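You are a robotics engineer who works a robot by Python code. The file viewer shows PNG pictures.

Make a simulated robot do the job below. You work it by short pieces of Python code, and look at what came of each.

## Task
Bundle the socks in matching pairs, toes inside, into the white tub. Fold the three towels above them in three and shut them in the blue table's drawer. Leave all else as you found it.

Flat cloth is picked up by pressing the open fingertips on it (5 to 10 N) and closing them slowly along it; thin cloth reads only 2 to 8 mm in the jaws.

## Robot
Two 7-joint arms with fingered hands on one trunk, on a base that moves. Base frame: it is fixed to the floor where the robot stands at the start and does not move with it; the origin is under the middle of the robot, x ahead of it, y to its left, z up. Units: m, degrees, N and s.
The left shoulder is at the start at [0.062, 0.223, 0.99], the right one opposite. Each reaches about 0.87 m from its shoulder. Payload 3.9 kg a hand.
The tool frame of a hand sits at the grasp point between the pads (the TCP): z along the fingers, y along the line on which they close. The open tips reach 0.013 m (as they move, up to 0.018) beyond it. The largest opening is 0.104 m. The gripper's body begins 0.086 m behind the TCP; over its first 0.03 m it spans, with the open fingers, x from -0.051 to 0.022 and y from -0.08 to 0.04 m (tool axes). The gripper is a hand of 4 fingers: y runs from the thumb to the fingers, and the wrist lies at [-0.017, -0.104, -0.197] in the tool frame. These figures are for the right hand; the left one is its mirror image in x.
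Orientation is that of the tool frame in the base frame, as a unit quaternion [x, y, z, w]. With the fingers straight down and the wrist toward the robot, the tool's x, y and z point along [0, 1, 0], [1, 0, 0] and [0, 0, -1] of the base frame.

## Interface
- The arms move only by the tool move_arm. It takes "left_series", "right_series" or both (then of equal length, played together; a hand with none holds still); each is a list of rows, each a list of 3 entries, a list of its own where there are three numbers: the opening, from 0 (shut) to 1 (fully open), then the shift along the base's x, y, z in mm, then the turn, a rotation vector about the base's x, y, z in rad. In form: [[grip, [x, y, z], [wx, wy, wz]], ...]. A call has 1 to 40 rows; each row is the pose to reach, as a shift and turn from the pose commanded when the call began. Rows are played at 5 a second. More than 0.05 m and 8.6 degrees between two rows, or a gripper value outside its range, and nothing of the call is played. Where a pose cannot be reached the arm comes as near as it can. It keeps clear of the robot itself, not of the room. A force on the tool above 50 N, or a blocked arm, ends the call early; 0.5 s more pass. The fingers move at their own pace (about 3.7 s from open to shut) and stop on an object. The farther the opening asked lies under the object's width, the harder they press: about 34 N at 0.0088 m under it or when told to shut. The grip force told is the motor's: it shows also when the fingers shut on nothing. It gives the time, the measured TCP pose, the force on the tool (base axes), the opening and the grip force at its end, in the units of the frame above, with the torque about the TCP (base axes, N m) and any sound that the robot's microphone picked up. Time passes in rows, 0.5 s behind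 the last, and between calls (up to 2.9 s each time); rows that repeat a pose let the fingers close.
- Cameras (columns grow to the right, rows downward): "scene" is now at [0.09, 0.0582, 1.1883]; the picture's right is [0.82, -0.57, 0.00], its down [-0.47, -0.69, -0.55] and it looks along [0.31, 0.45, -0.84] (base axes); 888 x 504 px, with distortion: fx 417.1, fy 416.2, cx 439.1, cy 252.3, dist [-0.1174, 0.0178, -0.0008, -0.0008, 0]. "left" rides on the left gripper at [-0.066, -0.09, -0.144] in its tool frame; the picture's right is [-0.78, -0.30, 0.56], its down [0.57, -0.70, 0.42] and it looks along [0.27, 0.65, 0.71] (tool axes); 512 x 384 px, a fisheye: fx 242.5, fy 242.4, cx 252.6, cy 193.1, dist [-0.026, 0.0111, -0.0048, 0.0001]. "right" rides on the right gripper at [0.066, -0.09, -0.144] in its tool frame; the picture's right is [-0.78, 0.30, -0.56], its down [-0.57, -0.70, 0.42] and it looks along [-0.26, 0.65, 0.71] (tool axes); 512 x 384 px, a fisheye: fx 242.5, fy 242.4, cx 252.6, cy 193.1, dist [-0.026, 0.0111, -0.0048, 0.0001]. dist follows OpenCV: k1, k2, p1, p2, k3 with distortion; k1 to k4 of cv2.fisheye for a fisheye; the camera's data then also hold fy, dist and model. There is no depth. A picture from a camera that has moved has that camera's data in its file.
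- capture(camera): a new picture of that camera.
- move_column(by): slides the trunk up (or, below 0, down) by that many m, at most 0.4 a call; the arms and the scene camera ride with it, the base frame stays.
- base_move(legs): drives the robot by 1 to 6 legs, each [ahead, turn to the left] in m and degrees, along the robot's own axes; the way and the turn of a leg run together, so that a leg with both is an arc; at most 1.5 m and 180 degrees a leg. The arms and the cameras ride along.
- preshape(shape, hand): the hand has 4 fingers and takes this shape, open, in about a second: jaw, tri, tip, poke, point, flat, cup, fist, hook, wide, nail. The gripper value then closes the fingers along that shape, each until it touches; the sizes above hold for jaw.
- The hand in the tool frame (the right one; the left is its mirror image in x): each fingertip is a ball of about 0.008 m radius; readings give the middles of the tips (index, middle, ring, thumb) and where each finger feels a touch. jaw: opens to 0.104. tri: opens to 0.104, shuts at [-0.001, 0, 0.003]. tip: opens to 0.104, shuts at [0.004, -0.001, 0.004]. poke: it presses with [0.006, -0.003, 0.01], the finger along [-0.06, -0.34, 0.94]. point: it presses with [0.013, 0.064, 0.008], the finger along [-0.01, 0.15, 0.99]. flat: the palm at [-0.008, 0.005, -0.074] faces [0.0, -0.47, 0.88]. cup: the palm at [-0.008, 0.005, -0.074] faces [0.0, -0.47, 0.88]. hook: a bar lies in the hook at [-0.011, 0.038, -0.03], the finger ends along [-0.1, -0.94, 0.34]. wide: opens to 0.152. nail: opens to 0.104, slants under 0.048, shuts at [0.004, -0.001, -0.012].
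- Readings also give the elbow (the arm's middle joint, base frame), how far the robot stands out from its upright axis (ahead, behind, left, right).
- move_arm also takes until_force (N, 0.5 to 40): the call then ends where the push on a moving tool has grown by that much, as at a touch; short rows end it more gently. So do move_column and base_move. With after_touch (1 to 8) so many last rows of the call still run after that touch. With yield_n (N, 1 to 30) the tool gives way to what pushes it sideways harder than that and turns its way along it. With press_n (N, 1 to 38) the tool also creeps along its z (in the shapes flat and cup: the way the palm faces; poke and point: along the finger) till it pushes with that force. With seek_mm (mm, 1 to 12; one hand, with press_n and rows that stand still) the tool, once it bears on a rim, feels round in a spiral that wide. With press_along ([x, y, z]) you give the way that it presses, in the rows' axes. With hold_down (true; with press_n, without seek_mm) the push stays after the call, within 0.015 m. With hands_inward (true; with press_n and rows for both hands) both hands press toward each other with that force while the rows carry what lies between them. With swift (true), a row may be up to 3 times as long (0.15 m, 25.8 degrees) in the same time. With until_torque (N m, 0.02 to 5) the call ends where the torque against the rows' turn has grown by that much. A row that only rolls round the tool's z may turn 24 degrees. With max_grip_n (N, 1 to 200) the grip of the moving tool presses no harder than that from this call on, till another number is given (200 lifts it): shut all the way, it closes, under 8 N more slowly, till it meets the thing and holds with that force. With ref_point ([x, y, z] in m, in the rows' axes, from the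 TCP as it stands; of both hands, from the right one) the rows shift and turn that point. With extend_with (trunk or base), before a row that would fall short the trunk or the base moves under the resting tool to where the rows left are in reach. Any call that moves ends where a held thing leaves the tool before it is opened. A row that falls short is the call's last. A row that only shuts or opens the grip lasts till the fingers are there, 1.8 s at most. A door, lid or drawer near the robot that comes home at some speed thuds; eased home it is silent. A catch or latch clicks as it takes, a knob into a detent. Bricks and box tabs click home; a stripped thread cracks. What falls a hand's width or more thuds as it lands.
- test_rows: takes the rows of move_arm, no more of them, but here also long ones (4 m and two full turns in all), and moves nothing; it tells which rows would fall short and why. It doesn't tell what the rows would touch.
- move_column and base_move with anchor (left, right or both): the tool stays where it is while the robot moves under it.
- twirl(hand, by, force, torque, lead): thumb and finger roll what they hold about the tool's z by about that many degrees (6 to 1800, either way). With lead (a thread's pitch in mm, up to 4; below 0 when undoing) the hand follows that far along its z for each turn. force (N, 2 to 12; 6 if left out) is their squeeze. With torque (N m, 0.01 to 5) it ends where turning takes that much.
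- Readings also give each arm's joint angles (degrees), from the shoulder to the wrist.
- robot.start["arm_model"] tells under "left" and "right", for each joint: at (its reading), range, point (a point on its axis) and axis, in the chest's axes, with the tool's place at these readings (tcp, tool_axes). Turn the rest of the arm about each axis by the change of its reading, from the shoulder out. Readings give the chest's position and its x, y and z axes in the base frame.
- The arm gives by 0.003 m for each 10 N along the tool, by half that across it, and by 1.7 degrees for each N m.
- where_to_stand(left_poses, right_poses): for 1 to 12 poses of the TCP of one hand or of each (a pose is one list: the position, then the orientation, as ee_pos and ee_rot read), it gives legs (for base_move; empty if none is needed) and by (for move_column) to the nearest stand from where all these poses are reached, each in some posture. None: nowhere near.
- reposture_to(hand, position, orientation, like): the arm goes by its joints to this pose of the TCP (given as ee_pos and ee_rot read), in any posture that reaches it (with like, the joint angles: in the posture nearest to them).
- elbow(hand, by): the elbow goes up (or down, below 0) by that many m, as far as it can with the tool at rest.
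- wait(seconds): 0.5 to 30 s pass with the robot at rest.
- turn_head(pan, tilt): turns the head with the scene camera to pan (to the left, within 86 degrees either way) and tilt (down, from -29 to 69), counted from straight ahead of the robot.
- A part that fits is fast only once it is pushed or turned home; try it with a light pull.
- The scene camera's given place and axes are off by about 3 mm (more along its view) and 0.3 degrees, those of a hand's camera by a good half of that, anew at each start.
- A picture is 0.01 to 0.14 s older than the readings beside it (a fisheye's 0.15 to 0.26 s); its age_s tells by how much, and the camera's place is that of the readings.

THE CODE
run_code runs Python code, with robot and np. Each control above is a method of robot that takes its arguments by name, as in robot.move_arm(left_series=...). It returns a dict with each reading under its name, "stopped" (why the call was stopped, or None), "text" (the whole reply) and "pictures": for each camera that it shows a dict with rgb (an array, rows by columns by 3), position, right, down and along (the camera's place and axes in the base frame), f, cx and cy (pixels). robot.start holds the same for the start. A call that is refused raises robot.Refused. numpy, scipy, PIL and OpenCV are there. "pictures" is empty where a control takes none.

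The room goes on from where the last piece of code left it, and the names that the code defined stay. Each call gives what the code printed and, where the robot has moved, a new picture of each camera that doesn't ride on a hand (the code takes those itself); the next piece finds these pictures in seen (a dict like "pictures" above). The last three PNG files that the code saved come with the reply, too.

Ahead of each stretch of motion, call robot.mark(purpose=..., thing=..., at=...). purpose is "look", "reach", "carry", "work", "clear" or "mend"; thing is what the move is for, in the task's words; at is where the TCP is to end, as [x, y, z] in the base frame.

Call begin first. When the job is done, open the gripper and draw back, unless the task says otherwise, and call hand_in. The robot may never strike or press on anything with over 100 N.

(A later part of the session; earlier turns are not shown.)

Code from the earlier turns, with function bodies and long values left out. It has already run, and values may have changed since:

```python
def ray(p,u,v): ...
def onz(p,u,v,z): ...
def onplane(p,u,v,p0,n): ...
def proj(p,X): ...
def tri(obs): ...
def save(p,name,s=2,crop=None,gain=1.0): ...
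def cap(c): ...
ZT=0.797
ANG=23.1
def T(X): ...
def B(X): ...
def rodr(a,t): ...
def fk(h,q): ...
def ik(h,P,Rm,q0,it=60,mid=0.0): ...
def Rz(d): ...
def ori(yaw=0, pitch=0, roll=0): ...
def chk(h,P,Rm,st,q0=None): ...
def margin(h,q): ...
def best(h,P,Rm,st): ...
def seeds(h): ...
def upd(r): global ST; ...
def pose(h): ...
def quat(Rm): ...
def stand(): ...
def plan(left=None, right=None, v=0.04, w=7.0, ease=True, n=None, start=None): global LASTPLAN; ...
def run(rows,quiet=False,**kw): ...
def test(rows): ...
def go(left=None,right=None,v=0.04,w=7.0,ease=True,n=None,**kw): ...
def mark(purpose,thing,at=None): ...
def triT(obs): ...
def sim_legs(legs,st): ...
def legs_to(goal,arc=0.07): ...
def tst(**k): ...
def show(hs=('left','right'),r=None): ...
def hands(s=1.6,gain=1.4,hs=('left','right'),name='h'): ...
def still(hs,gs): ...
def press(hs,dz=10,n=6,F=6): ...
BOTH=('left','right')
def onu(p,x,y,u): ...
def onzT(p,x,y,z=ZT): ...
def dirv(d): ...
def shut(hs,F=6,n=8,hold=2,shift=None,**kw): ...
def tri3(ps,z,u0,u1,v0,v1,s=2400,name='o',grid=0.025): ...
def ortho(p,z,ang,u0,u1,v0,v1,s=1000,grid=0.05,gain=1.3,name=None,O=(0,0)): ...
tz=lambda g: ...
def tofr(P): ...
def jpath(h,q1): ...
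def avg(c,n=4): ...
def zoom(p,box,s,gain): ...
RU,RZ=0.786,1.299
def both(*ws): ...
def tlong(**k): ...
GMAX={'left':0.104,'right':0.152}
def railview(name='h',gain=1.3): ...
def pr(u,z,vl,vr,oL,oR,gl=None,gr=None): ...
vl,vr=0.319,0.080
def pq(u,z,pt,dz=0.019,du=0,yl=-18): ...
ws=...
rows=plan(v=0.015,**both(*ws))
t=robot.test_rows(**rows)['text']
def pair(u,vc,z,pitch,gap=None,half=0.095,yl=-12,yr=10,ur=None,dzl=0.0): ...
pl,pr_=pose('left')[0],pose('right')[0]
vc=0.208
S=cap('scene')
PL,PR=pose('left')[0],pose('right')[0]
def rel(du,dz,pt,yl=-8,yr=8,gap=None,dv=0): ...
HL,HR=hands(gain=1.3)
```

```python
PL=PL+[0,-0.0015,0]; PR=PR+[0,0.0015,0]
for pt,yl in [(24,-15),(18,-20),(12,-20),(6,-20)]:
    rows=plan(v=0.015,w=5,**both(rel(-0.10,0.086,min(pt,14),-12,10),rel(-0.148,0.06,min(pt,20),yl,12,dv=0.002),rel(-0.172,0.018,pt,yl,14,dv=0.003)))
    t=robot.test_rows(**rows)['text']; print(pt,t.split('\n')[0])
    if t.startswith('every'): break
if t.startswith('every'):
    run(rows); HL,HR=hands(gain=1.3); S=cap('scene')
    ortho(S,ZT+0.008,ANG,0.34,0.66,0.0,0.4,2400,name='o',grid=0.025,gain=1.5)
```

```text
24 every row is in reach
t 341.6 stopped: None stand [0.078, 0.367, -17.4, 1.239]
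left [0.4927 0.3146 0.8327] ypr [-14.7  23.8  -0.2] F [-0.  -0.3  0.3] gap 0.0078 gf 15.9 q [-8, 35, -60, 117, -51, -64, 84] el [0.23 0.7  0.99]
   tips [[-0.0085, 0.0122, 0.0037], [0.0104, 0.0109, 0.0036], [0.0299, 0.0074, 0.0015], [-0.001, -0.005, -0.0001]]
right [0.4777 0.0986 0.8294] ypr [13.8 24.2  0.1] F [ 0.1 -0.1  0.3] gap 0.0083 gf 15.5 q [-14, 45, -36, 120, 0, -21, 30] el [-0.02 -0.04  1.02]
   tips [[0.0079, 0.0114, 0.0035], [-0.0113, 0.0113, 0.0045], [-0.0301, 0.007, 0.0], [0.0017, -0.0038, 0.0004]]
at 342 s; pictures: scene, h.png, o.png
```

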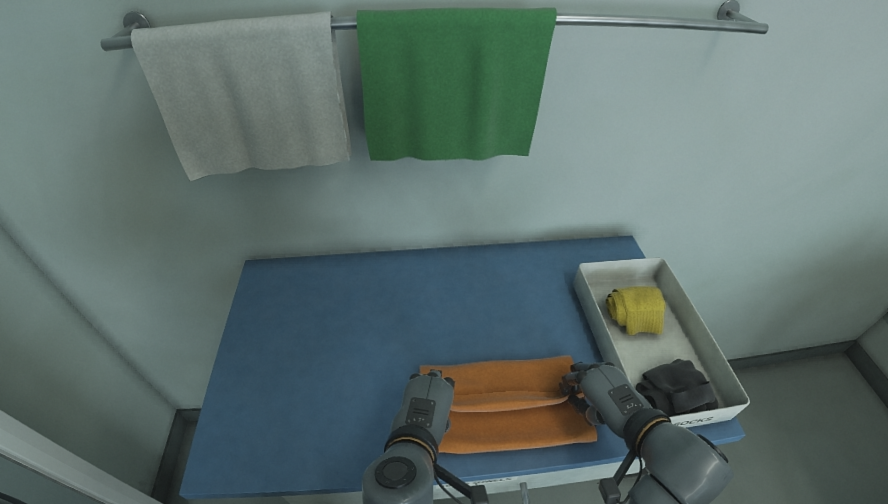

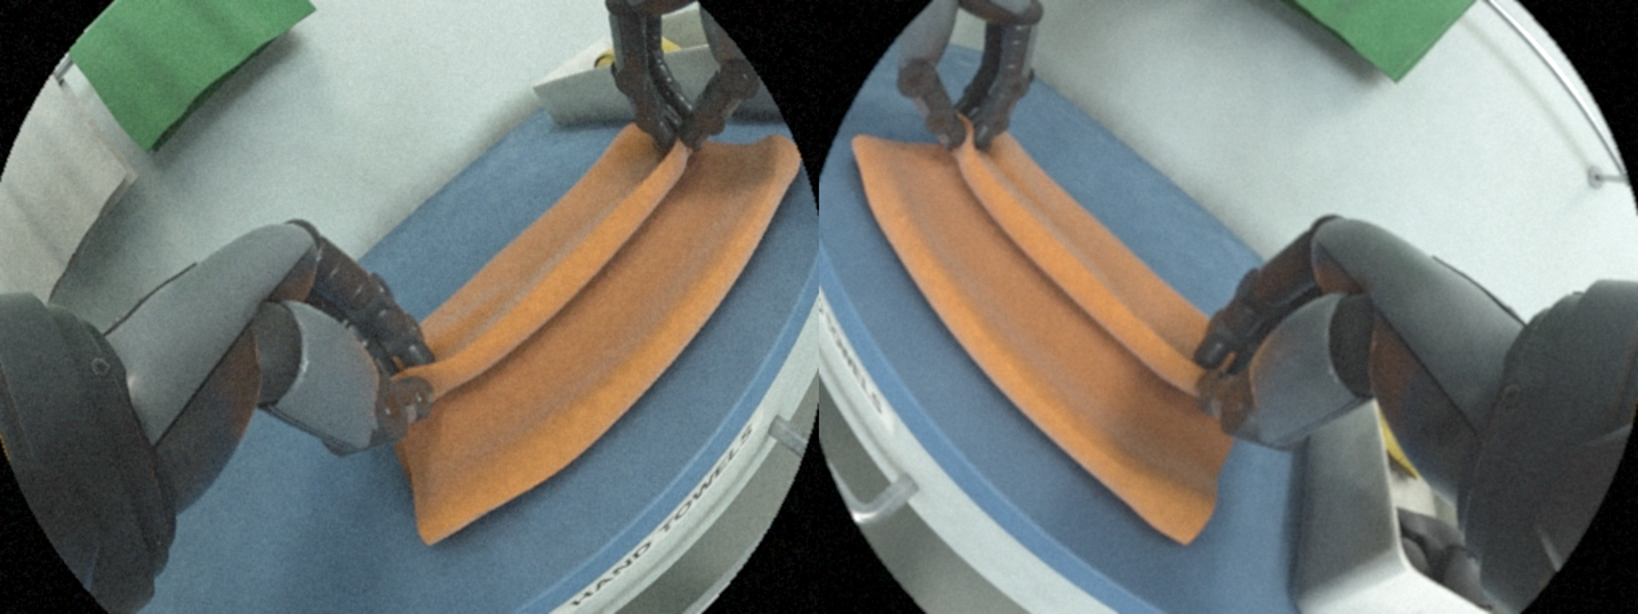

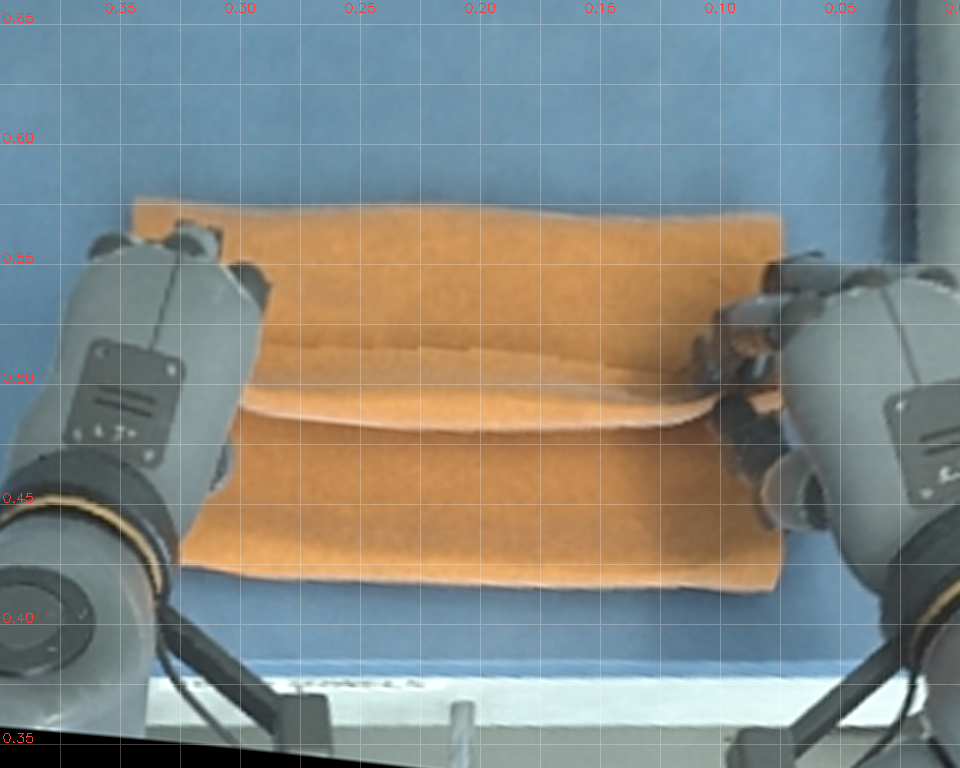

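```python
mark('clear','orange towel',(0.50,0.208,0.88))
go(**both(rel(-0.178,0.018,24,-15,14,0.04,0.003)),n=4,ease=False,quiet=True)
go(**both(rel(-0.17,0.065,18,-15,14,0.04,0.003)),v=0.02)
HL,HR=hands(gain=1.3); S=cap('scene')
ortho(S,ZT+0.008,ANG,0.34,0.66,0.0,0.4,2400,name='o',grid=0.025,gain=1.5);
```

```text
t 344.4 stopped: None stand [0.078, 0.367, -17.4, 1.239]
left [0.495  0.3157 0.88  ] ypr [-15.2  18.   -0. ] F [ 0.  -0.7 -0.2] gap 0.039 gf 0.1 q [-6, 34, -58, 128, -38, -73, 71] el [0.24 0.7  0.99]
   tips [[-0.0096, 0.0273, 0.0038], [0.0107, 0.0281, 0.0036], [0.0326, 0.0279, 0.0], [0.0002, -0.0286, 0.0026]]
right [0.4813 0.0977 0.8766] ypr [14.  17.6 -0.1] F [ 0.1 -0.1 -0.1] gap 0.0387 gf 0.1 q [-6, 55, -38, 129, 8, -35, 34] el [ 0.01 -0.08  1.06]
   tips [[0.0088, 0.0281, 0.0038], [-0.0107, 0.0284, 0.0041], [-0.0321, 0.0285, -0.0001], [0.0009, -0.0289, 0.0031]]
at 344 s; pictures: scene, h.png, o.png
```

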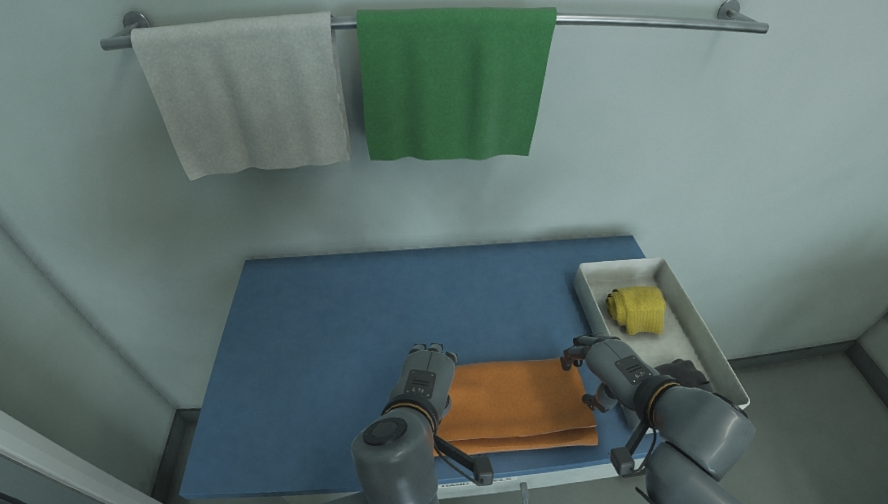

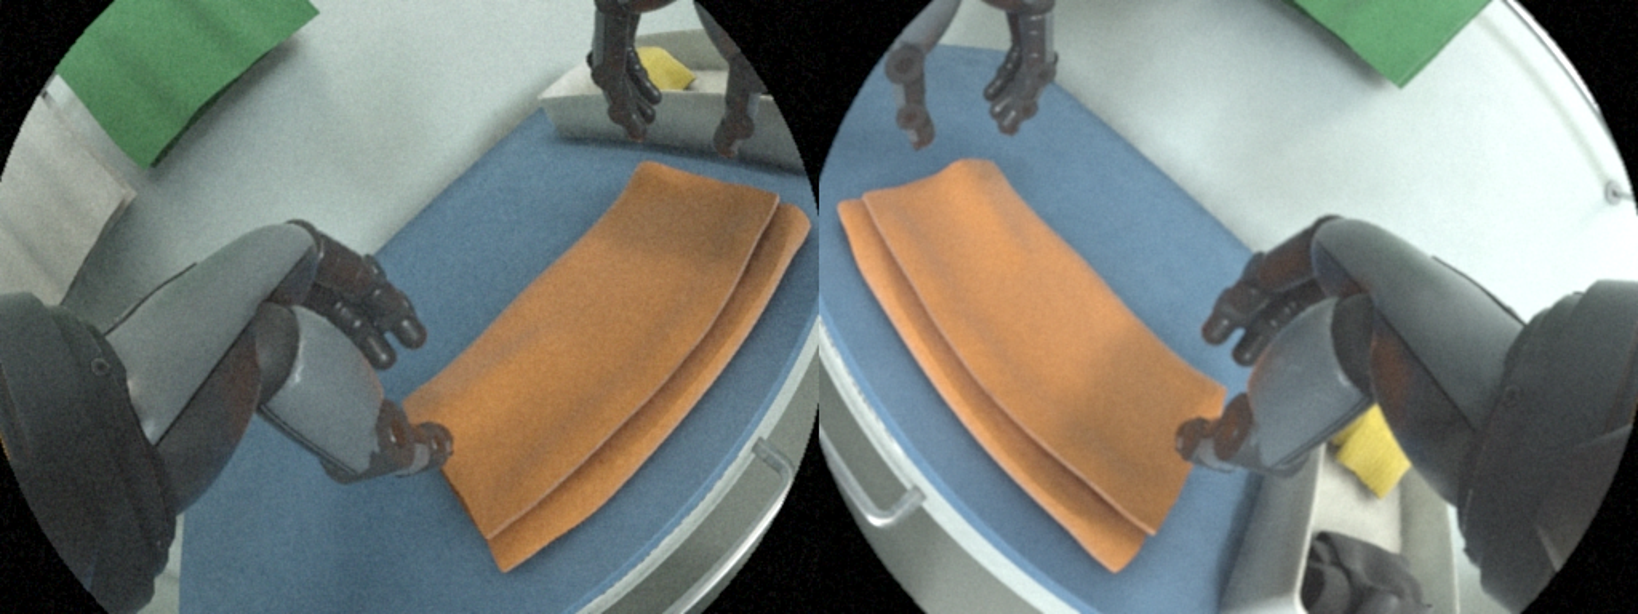

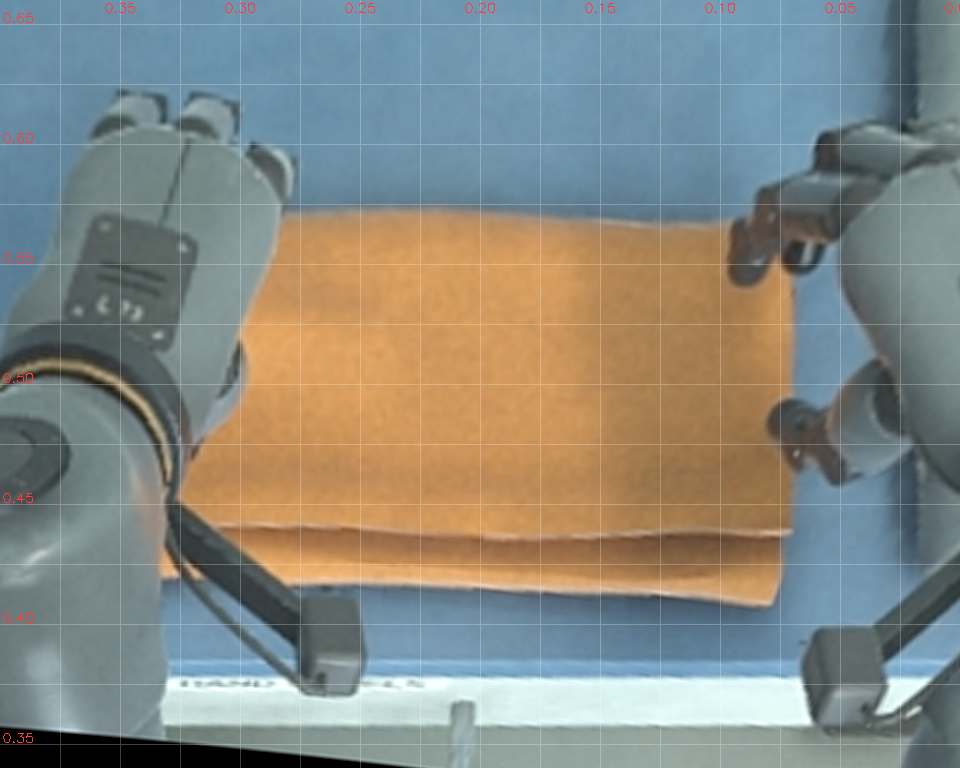

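```python
mark('reach','white towel')
upd(robot.base_move(legs=[[0,25.4]])); show()
upd(robot.turn_head(pan=4,tilt=42))
S=avg('scene'); HL,HR=hands(gain=1.3)
print(T(S['position']))
```

```text
t 346.3 stopped: None stand [0.079, 0.369, 7.8, 1.239]
left [0.4774 0.499  0.8808] ypr [10.2 18.1 -0.1] F [ 0.  -0.2 -0.1] gap 0.039 gf 0.1 q [-6, 34, -58, 128, -38, -73, 70] el [0.08 0.74 0.99]
   tips [[-0.0096, 0.0273, 0.0038], [0.0107, 0.0281, 0.0036], [0.0326, 0.0279, 0.0], [0.0002, -0.0286, 0.0026]]
right [0.5573 0.2965 0.8759] ypr [39.5 17.7 -0.1] F [ 0.2 -0.1 -0.1] gap 0.0387 gf 0.0 q [-6, 55, -38, 129, 8, -35, 34] el [ 0.21 -0.07  1.06]
   tips [[0.0088, 0.0281, 0.0038], [-0.0107, 0.0284, 0.0041], [-0.0321, 0.0285, -0.0001], [0.0009, -0.0289, 0.0031]]
[0.20883965 0.39123292 1.458     ]
at 347 s; pictures: scene, h.png
```

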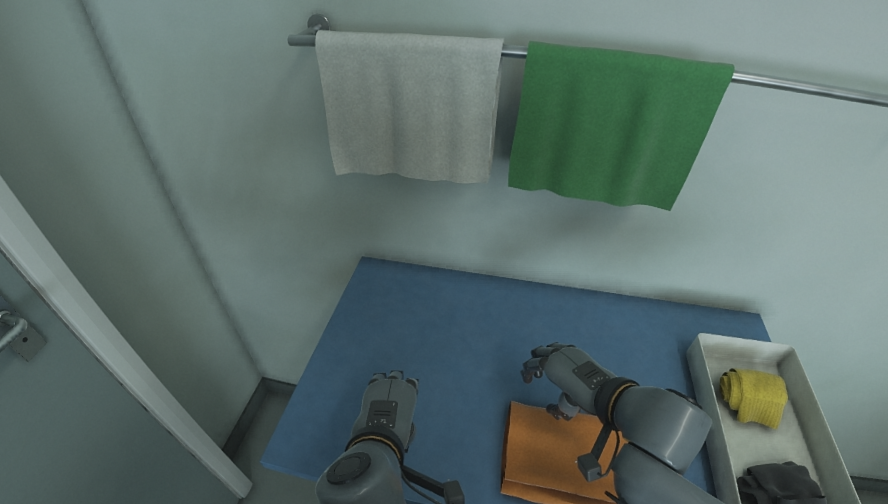

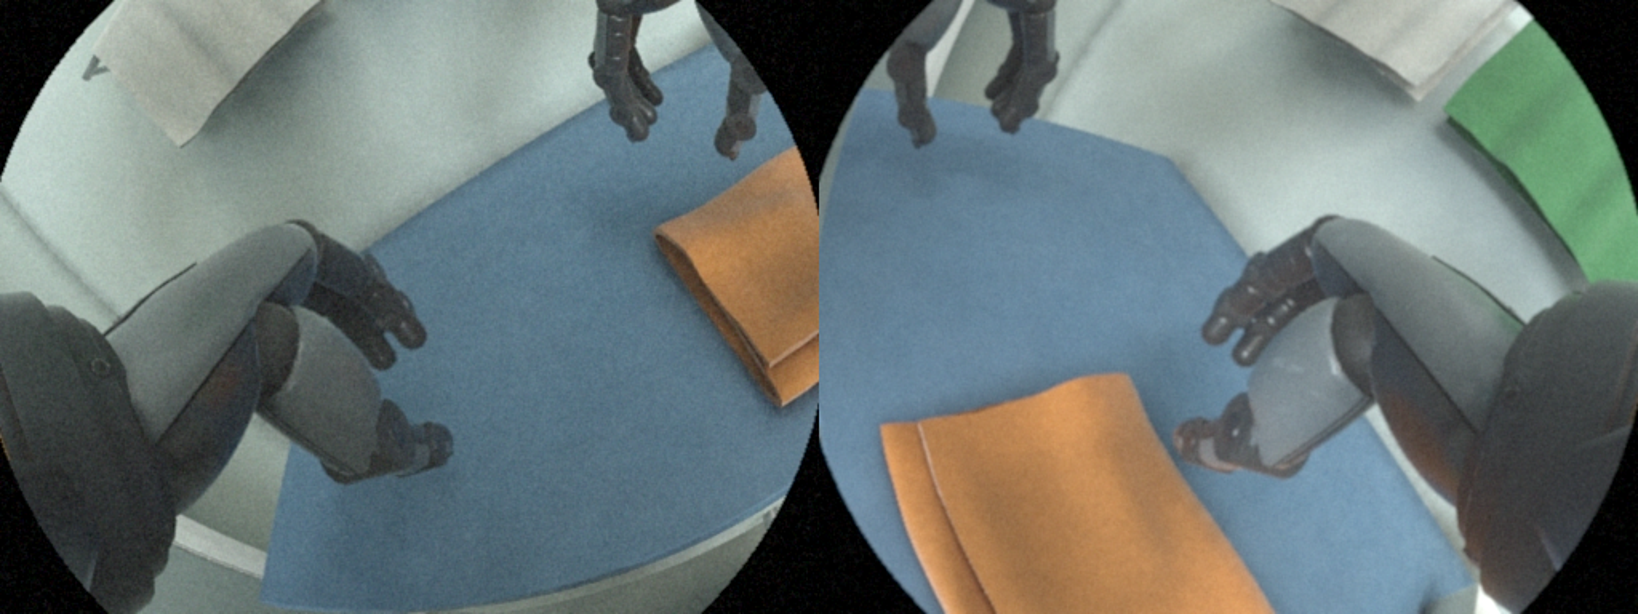

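```python
print('table corners',[onzT(S,*uv).tolist() for uv in [(363,256),(759,313),(260,462)]])
print('white',[onu(S,*uv,0.783).tolist() for uv in [(316,33),(503,40),(335,174),(489,182),(289,41)]])
print('white BL',triT([(S,335,174),(HL,182/1.6,146/1.6)]),'BR',triT([(S,489,182),(HR,(1418-819)/1.6,100/1.6)]))
vw=0.557
for PT in (60,70,80):
    zt=np.array([np.sin(np.radians(PT)),0,-np.cos(np.radians(PT))]); pre=np.array([RU,vw,RZ])-0.06*zt
    ws=[pair(0.62,vw,1.12,35,half=0.11),pair(pre[0],vw,pre[2],PT,half=0.10),pair(RU,vw,RZ,PT,half=0.10),pair(0.70,vw,1.36,55,half=0.10),pair(0.62,vw,1.40,45,half=0.10),pair(0.68,vw,1.15,35,half=0.10),pair(0.74,vw,1.03,25,half=0.10),pair(0.54,vw,0.825,10,half=0.10),
        pair(0.65,vw,0.87,0,half=0.105),pair(0.745,vw,0.812,0,half=0.105),pair(0.58,vw,1.0,10,half=0.105),pair(0.47,vw,0.94,0,half=0.105),pair(0.59,vw,0.82,-15,half=0.105),pair(0.52,vw,0.83,24,half=0.105)]
    print(PT); tlong(**both(*ws))
    for h,w in zip(BOTH,ws[2]): print(h,best(h,w[0],w[1],stand()))
```

```text
table corners [[0.876, 0.715, 0.797], [0.876, -0.181, 0.797], [0.385, 0.716, 0.797]]
white [[0.783, 0.689, 1.311], [0.783, 0.428, 1.313], [0.783, 0.698, 1.078], [0.783, 0.431, 1.096], [0.783, 0.734, 1.3]]
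white BL (array([0.762, 0.682, 1.094]), [0.0045, 0.0045]) BR (array([0.797, 0.431, 1.088]), [0.0004, 0.0004])
60
['every row is in reach']
left (np.float64(75.0), array([ 42.,  52., -23., 102.,  17., -26.,  45.]), array([0.29, 0.82, 1.13]))
right (np.float64(49.0), array([ 66.,  37., -54.,  99., -16., -66.,  79.]), array([0.47, 0.1 , 1.18]))
70
['every row is in reach']
left (np.float64(65.0), array([ 36.,  42., -17.,  99.,   1., -16.,  49.]), array([0.29, 0.79, 1.08]))
right (np.float64(55.0), array([ 60.,  35., -52.,  96., -33., -60.,  85.]), array([0.46, 0.1 , 1.15]))
80
['every row is in reach']
left (np.float64(51.0), array([ 33.,  28., -10.,  94., -13.,  -4.,  48.]), array([0.29, 0.74, 1.04]))
right (np.float64(55.0), array([ 55.,  32., -50.,  91., -52., -55.,  95.]), array([0.45, 0.1 , 1.12]))
at 347 s; pictures: scene
```

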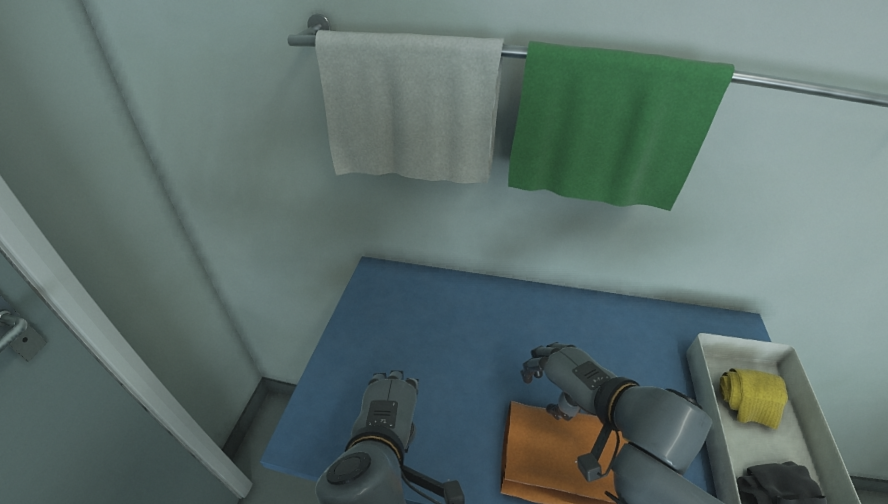

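```python
vw=0.5585; PT=70
zt=np.array([np.sin(np.radians(PT)),0,-np.cos(np.radians(PT))]); pre=np.array([RU,vw,RZ])-0.06*zt
kw=dict(half=0.098,yl=0,yr=6)
mark('reach','white towel',(RU,vw,RZ))
ws=[pair(0.61,vw-0.04,1.10,35,0.04,0.105,2,20),pair(0.68,vw,1.29,62,0.044,**kw),pair(pre[0],vw,pre[2],PT,0.044,**kw)]
rows=plan(v=0.04,**both(*ws)); t=robot.test_rows(**rows)['text']; print(t.split('\n')[0])
if t.startswith('every'):
    run(rows); HL,HR=railview(gain=1.2)
```

```text
every row is in reach
t 351.2 stopped: None stand [0.079, 0.369, 7.7, 1.239]
left [0.7294 0.6563 1.3205] ypr [ 0.  69.9 -0. ] F [ 0.3 -0.7  0. ] gap 0.0424 gf 0.0 q [31, 41, -16, 113, -14, -35, 56] el [0.27 0.79 1.07]
   tips [[-0.0092, 0.0287, 0.0036], [0.0114, 0.0289, 0.0039], [0.0316, 0.03, -0.0005], [-0.0002, -0.03, 0.0031]]
right [0.729  0.4607 1.3199] ypr [ 5.6 69.9  0.2] F [ 0.4 -0.3  0. ] gap 0.0421 gf 0.1 q [49, 16, -39, 103, -43, -65, 63] el [0.43 0.16 1.08]
   tips [[0.0095, 0.0294, 0.0037], [-0.011, 0.0302, 0.0041], [-0.0317, 0.0288, -0.0005], [-0.0004, -0.0305, 0.0036]]
at 351 s; pictures: scene, h.png
```

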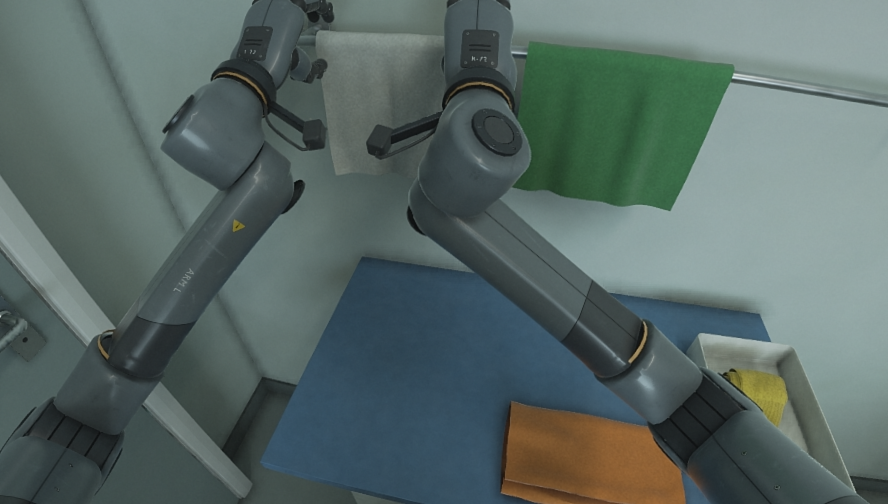

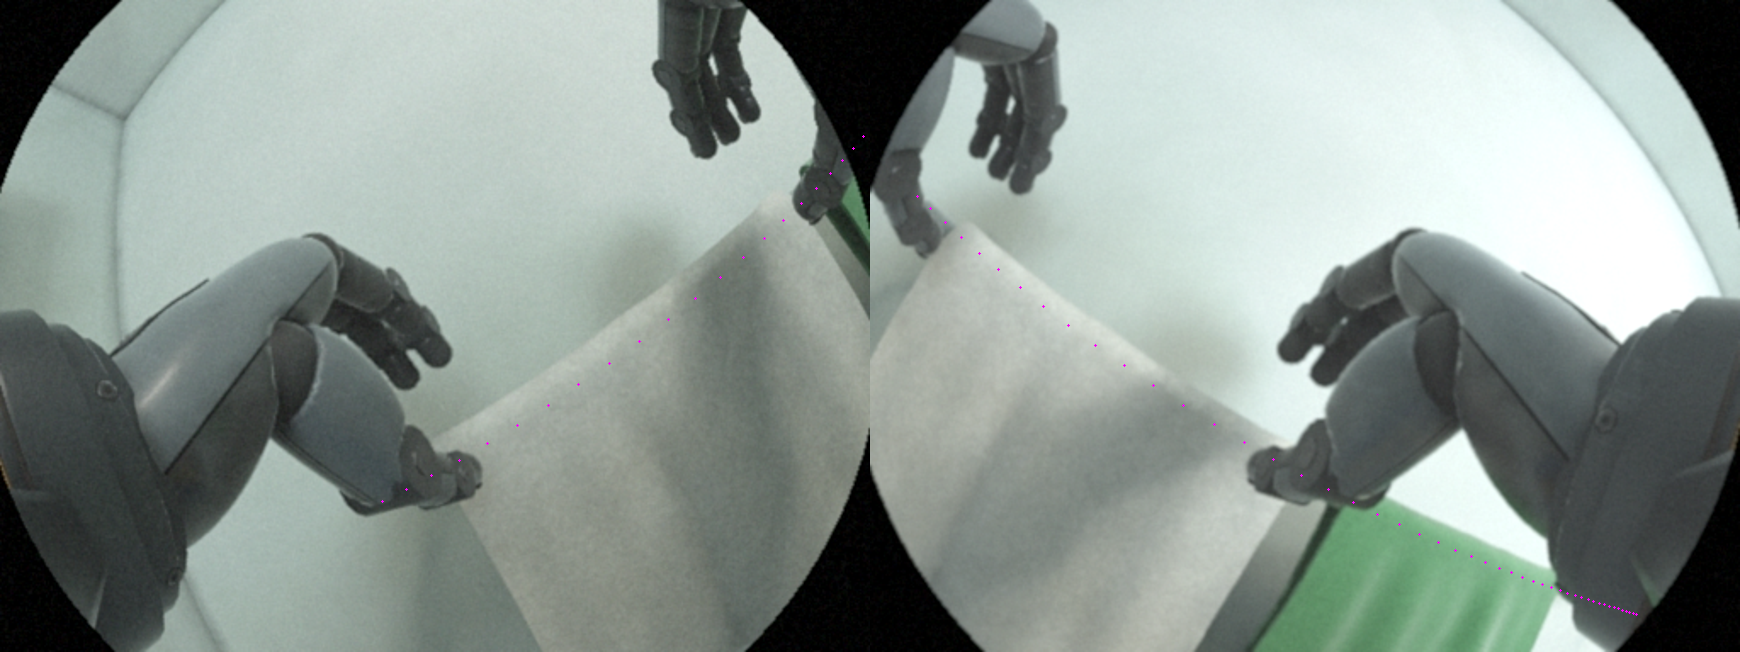

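```python
RL=np.array([0.791,vw+0.098,1.302]); RR=np.array([0.785,vw-0.098,1.298])
go(left=[(RL-0.002*zt,)],right=[(RR-0.002*zt,)],v=0.012)
rows={h+'_series':[[g/GMAX[h],[0,0,0],[0,0,0]] for g in [0.034,0.026,0.018,0.01,0,0]] for h in BOTH}
run(rows,max_grip_n=15)
HL,HR=hands(gain=1.2)
```

```text
t 353.2 stopped: None stand [0.079, 0.369, 7.7, 1.238]
left [0.7899 0.6562 1.3013] ypr [-0.2 69.8  0.2] F [ 0.2 -0.5  0.2] gap 0.0424 gf 0.1 q [37, 33, -17, 99, -19, -28, 56] el [0.3  0.75 1.07]
   tips [[-0.0092, 0.0287, 0.0036], [0.0114, 0.0289, 0.0039], [0.0316, 0.03, -0.0005], [-0.0002, -0.03, 0.0031]]
right [0.7838 0.4602 1.298 ] ypr [ 5.6 69.9  0.2] F [ 0.7 -0.1 -0.3] gap 0.0421 gf 0.1 q [51, 18, -38, 92, -44, -57, 71] el [0.43 0.16 1.08]
   tips [[0.0095, 0.0294, 0.0037], [-0.011, 0.0302, 0.0041], [-0.0317, 0.0288, -0.0005], [-0.0004, -0.0305, 0.0036]]
t 355.9 stopped: None stand [0.079, 0.369, 7.7, 1.238]
left [0.7872 0.6565 1.3034] ypr [-0.4 69.9  0.6] F [ 1.5 -1.6  1.5] gap 0.0195 gf 15.3 q [37, 34, -17, 99, -18, -28, 56] el [0.3  0.75 1.07]
   tips [[-0.0082, 0.017, 0.0032], [0.0104, 0.0168, 0.0027], [0.0315, 0.0162, 0.0003], [-0.0007, -0.017, 0.0019]]
right [0.7779 0.461  1.3022] ypr [ 6.2 70.3 -0.2] F [-6.2 -0.3  3.2] gap 0.013 gf 15.0 q [51, 18, -38, 93, -44, -57, 70] el [0.43 0.16 1.08]
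   tips [[0.0076, 0.0112, 0.0038], [-0.0108, 0.0135, 0.0024], [-0.0298, 0.0125, 0.0012], [0.0012, -0.0079, 0.0006]]
  | left_mean force: [0.98, -0.48, 0.1]
  | right_mean force: [-2.9, -1.6, 1.43]
at 356 s; pictures: scene, h.png
```

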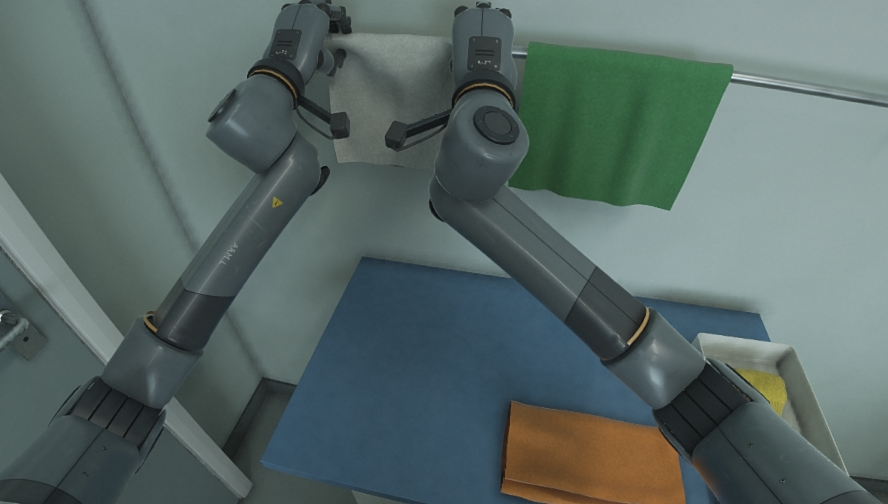

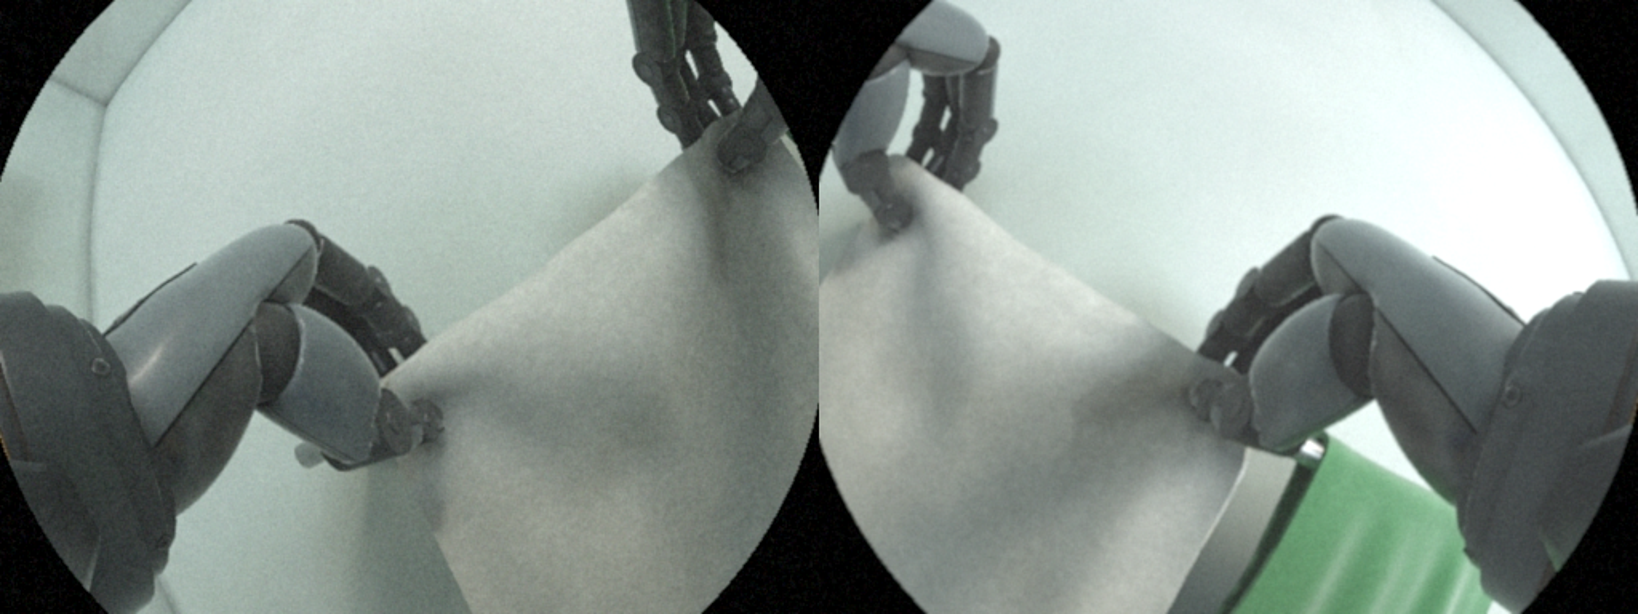

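```python
mark('work','white towel',(RU-0.025,vw,RZ+0.01))
n=16
rows={h+'_series':[[0,B(-zt*d_*(i+1)/n+np.array([0,0,1.5])*min(1,(i+1)/3)).tolist(),[0,0,0]] for i in range(n)] for h,d_ in (('left',25),('right',20))}
run(rows,max_grip_n=15)
HL,HR=hands(gain=1.2)
```

```text
t 360.2 stopped: None stand [0.079, 0.369, 7.7, 1.238]
left [0.7668 0.6566 1.3119] ypr [ 0.1 69.9  0. ] F [ 0.7 -0.7  0. ] gap 0.0086 gf 14.7 q [36, 37, -17, 104, -17, -31, 57] el [0.29 0.77 1.07]
   tips [[-0.0079, 0.0109, 0.0036], [0.0103, 0.0118, 0.0031], [0.0301, 0.0073, -0.0002], [-0.0005, -0.0067, 0.0009]]
right [0.765  0.4602 1.3061] ypr [ 5.7 69.9  0.3] F [ 0.6 -0.1  0. ] gap 0.0083 gf 15.0 q [50, 17, -38, 96, -44, -60, 68] el [0.43 0.16 1.08]
   tips [[0.0082, 0.0105, 0.0032], [-0.0115, 0.0115, 0.0029], [-0.0304, 0.0098, -0.001], [0.0012, -0.0079, 0.0006]]
at 360 s; pictures: scene, h.png
```

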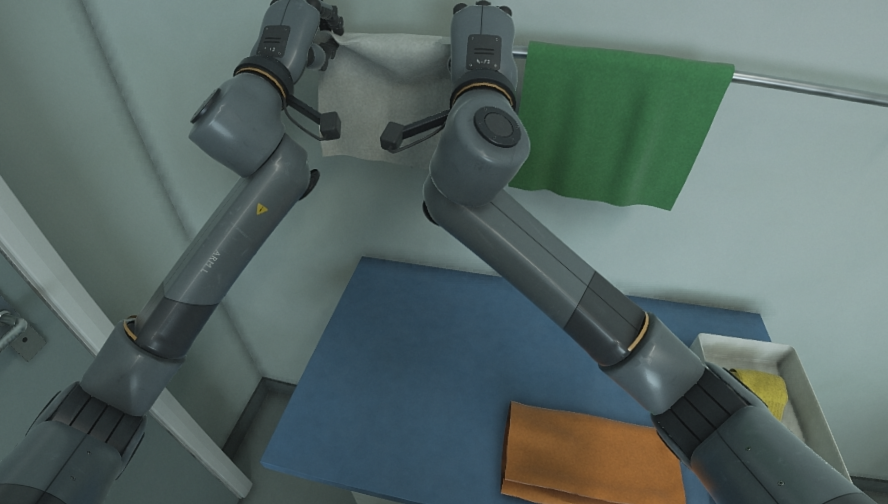

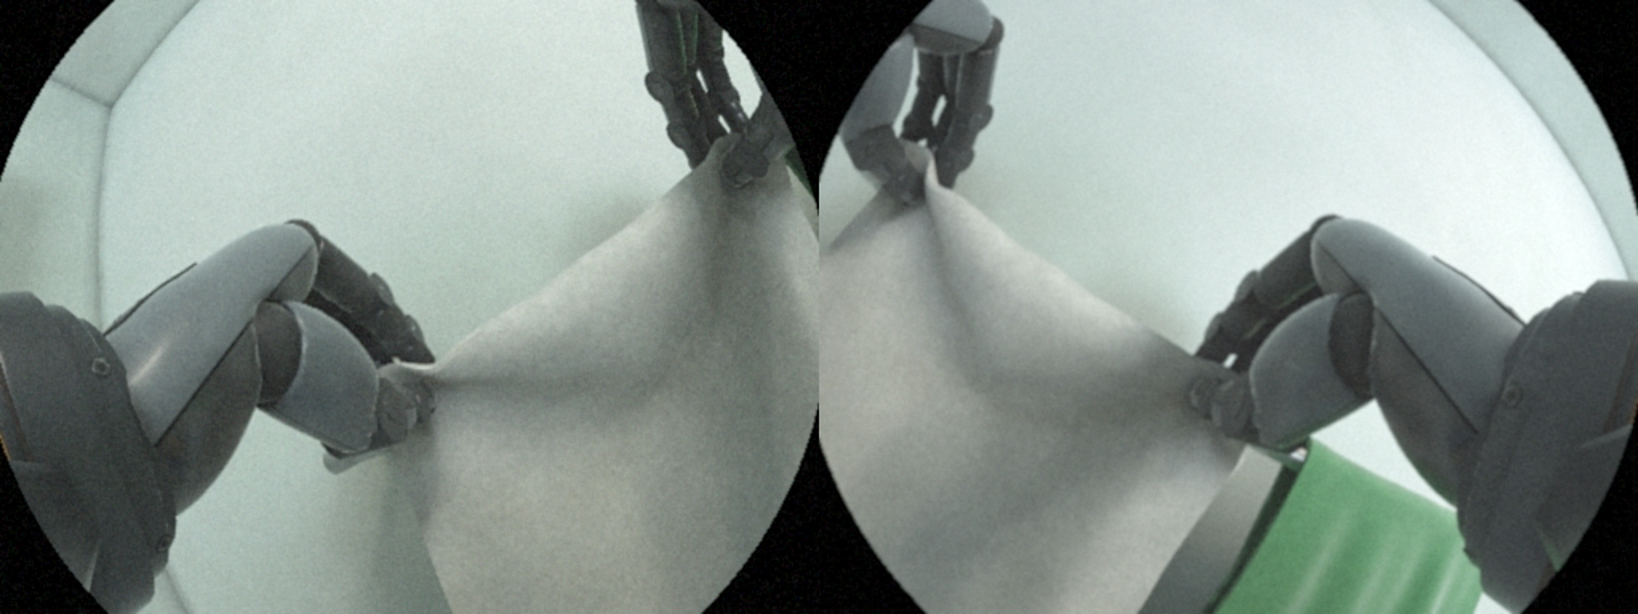

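```python
show()
```

```text
t 360.2 stopped: None stand [0.079, 0.369, 7.7, 1.238]
left [0.7668 0.6566 1.3119] ypr [ 0.1 69.9  0. ] F [ 0.7 -0.7  0. ] gap 0.0086 gf 14.7 q [36, 37, -17, 104, -17, -31, 57] el [0.29 0.77 1.07]
   tips [[-0.0079, 0.0109, 0.0036], [0.0103, 0.0118, 0.0031], [0.0301, 0.0073, -0.0002], [-0.0005, -0.0067, 0.0009]]
right [0.765  0.4602 1.3061] ypr [ 5.7 69.9  0.3] F [ 0.6 -0.1  0. ] gap 0.0083 gf 15.0 q [50, 17, -38, 96, -44, -60, 68] el [0.43 0.16 1.08]
   tips [[0.0082, 0.0105, 0.0032], [-0.0115, 0.0115, 0.0029], [-0.0304, 0.0098, -0.001], [0.0012, -0.0079, 0.0006]]
at 360 s; pictures: none, as the robot has not moved
```

```python
S=avg('scene',3); save(S,'s',1.6,gain=1.2)
railview()
```

```text
at 360 s; pictures: s.png, h.png
```

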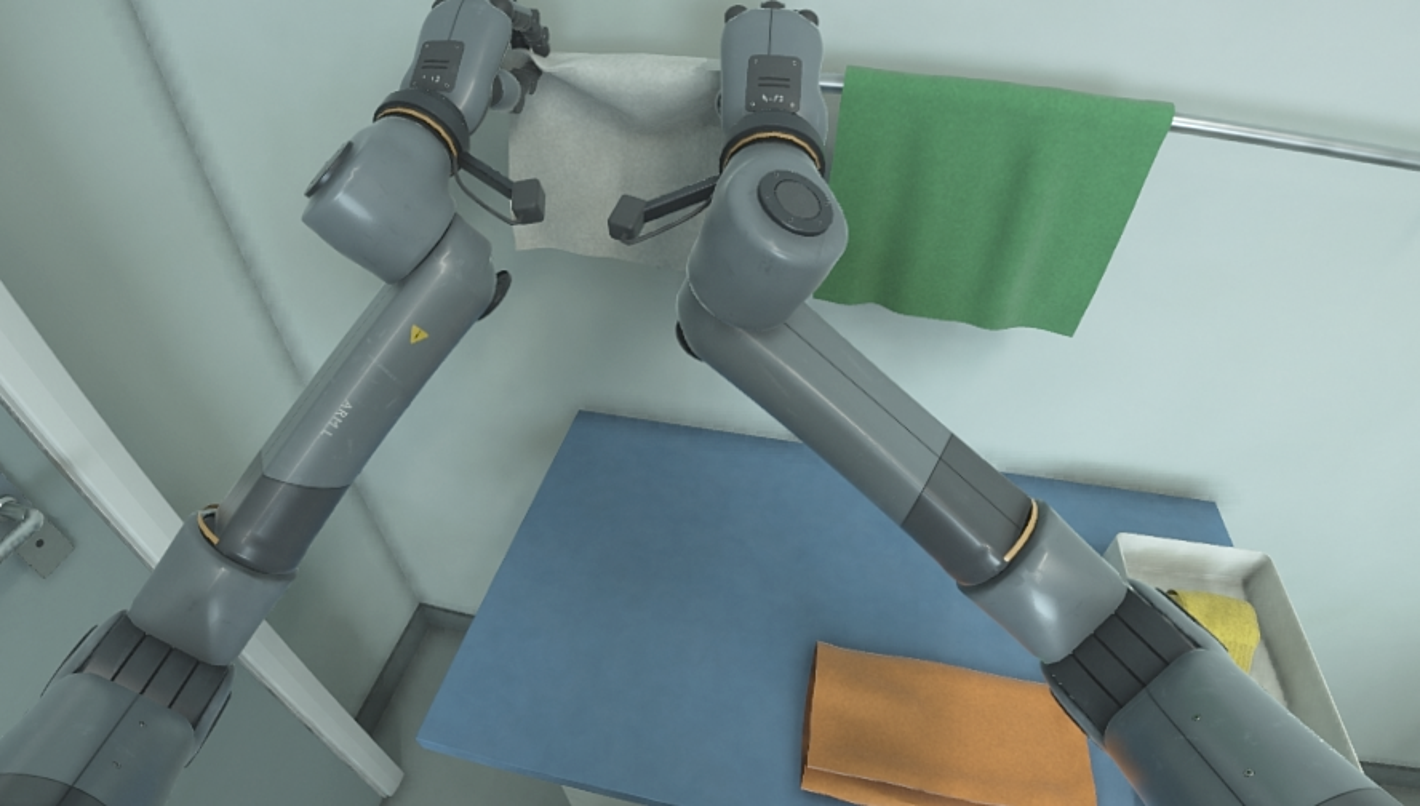

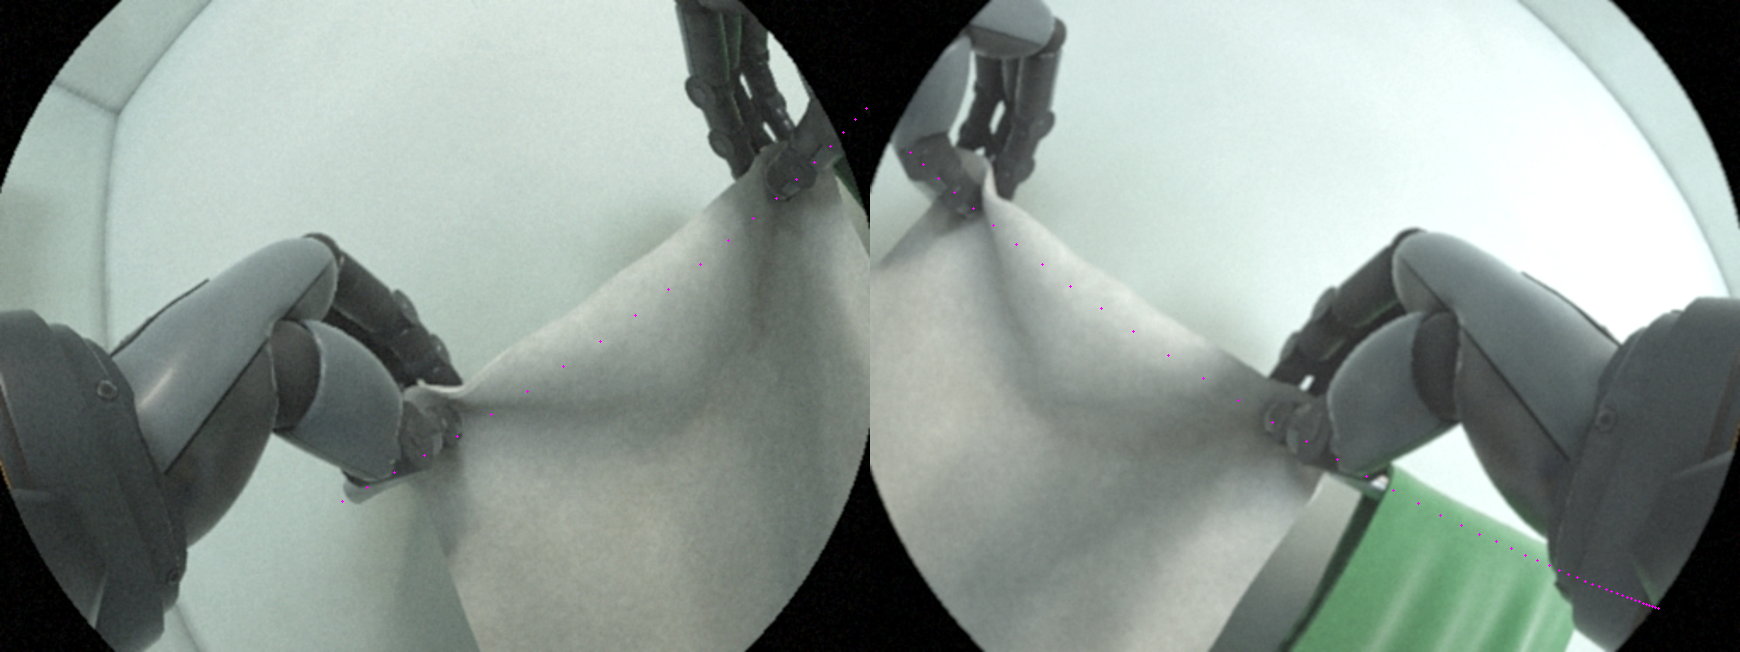

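```python
vw=0.5585
W=both(pair(0.70,vw,1.36,55,half=0.099,yl=-3,yr=7),pair(0.605,vw,1.385,45,half=0.099,yl=-6,yr=8),pair(0.60,vw,1.26,38,half=0.099,yl=-8,yr=8),pair(0.69,vw,1.12,32,half=0.099,yl=-8,yr=8))
tst(**W)
```

```text
15 ['every row is in reach']
at 360 s; pictures: scene
```

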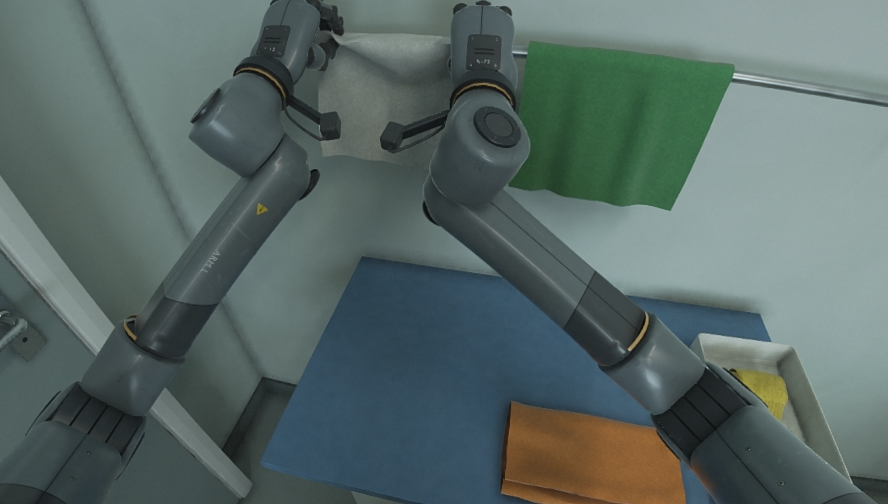

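```python
mark('carry','white towel',(0.69,vw,1.12))
go(**W,v=0.03,w=6)
railview()
```

```text
t 364.6 stopped: None stand [0.079, 0.369, 7.7, 1.238]
left [0.689  0.6574 1.1196] ypr [-8.3 32.1  0.1] F [ 0.2 -0.8 -0.3] gap 0.006 gf 15.2 q [23, 57, -21, 121, 27, -49, 40] el [0.21 0.84 1.1 ]
   tips [[-0.0089, 0.0105, 0.0027], [0.0106, 0.0111, 0.0045], [0.0301, 0.0073, -0.0002], [-0.0013, -0.007, 0.0015]]
right [0.69   0.4594 1.1197] ypr [ 8.  31.8 -0.1] F [ 0.1  0.2 -0.2] gap 0.0057 gf 14.7 q [42, 19, -46, 111, -14, -85, 59] el [0.41 0.14 1.05]
   tips [[0.0083, 0.0089, 0.0035], [-0.0116, 0.0081, 0.0027], [-0.0304, 0.0098, -0.001], [0.0004, -0.0085, 0.0025]]
at 365 s; pictures: scene, h.png
```

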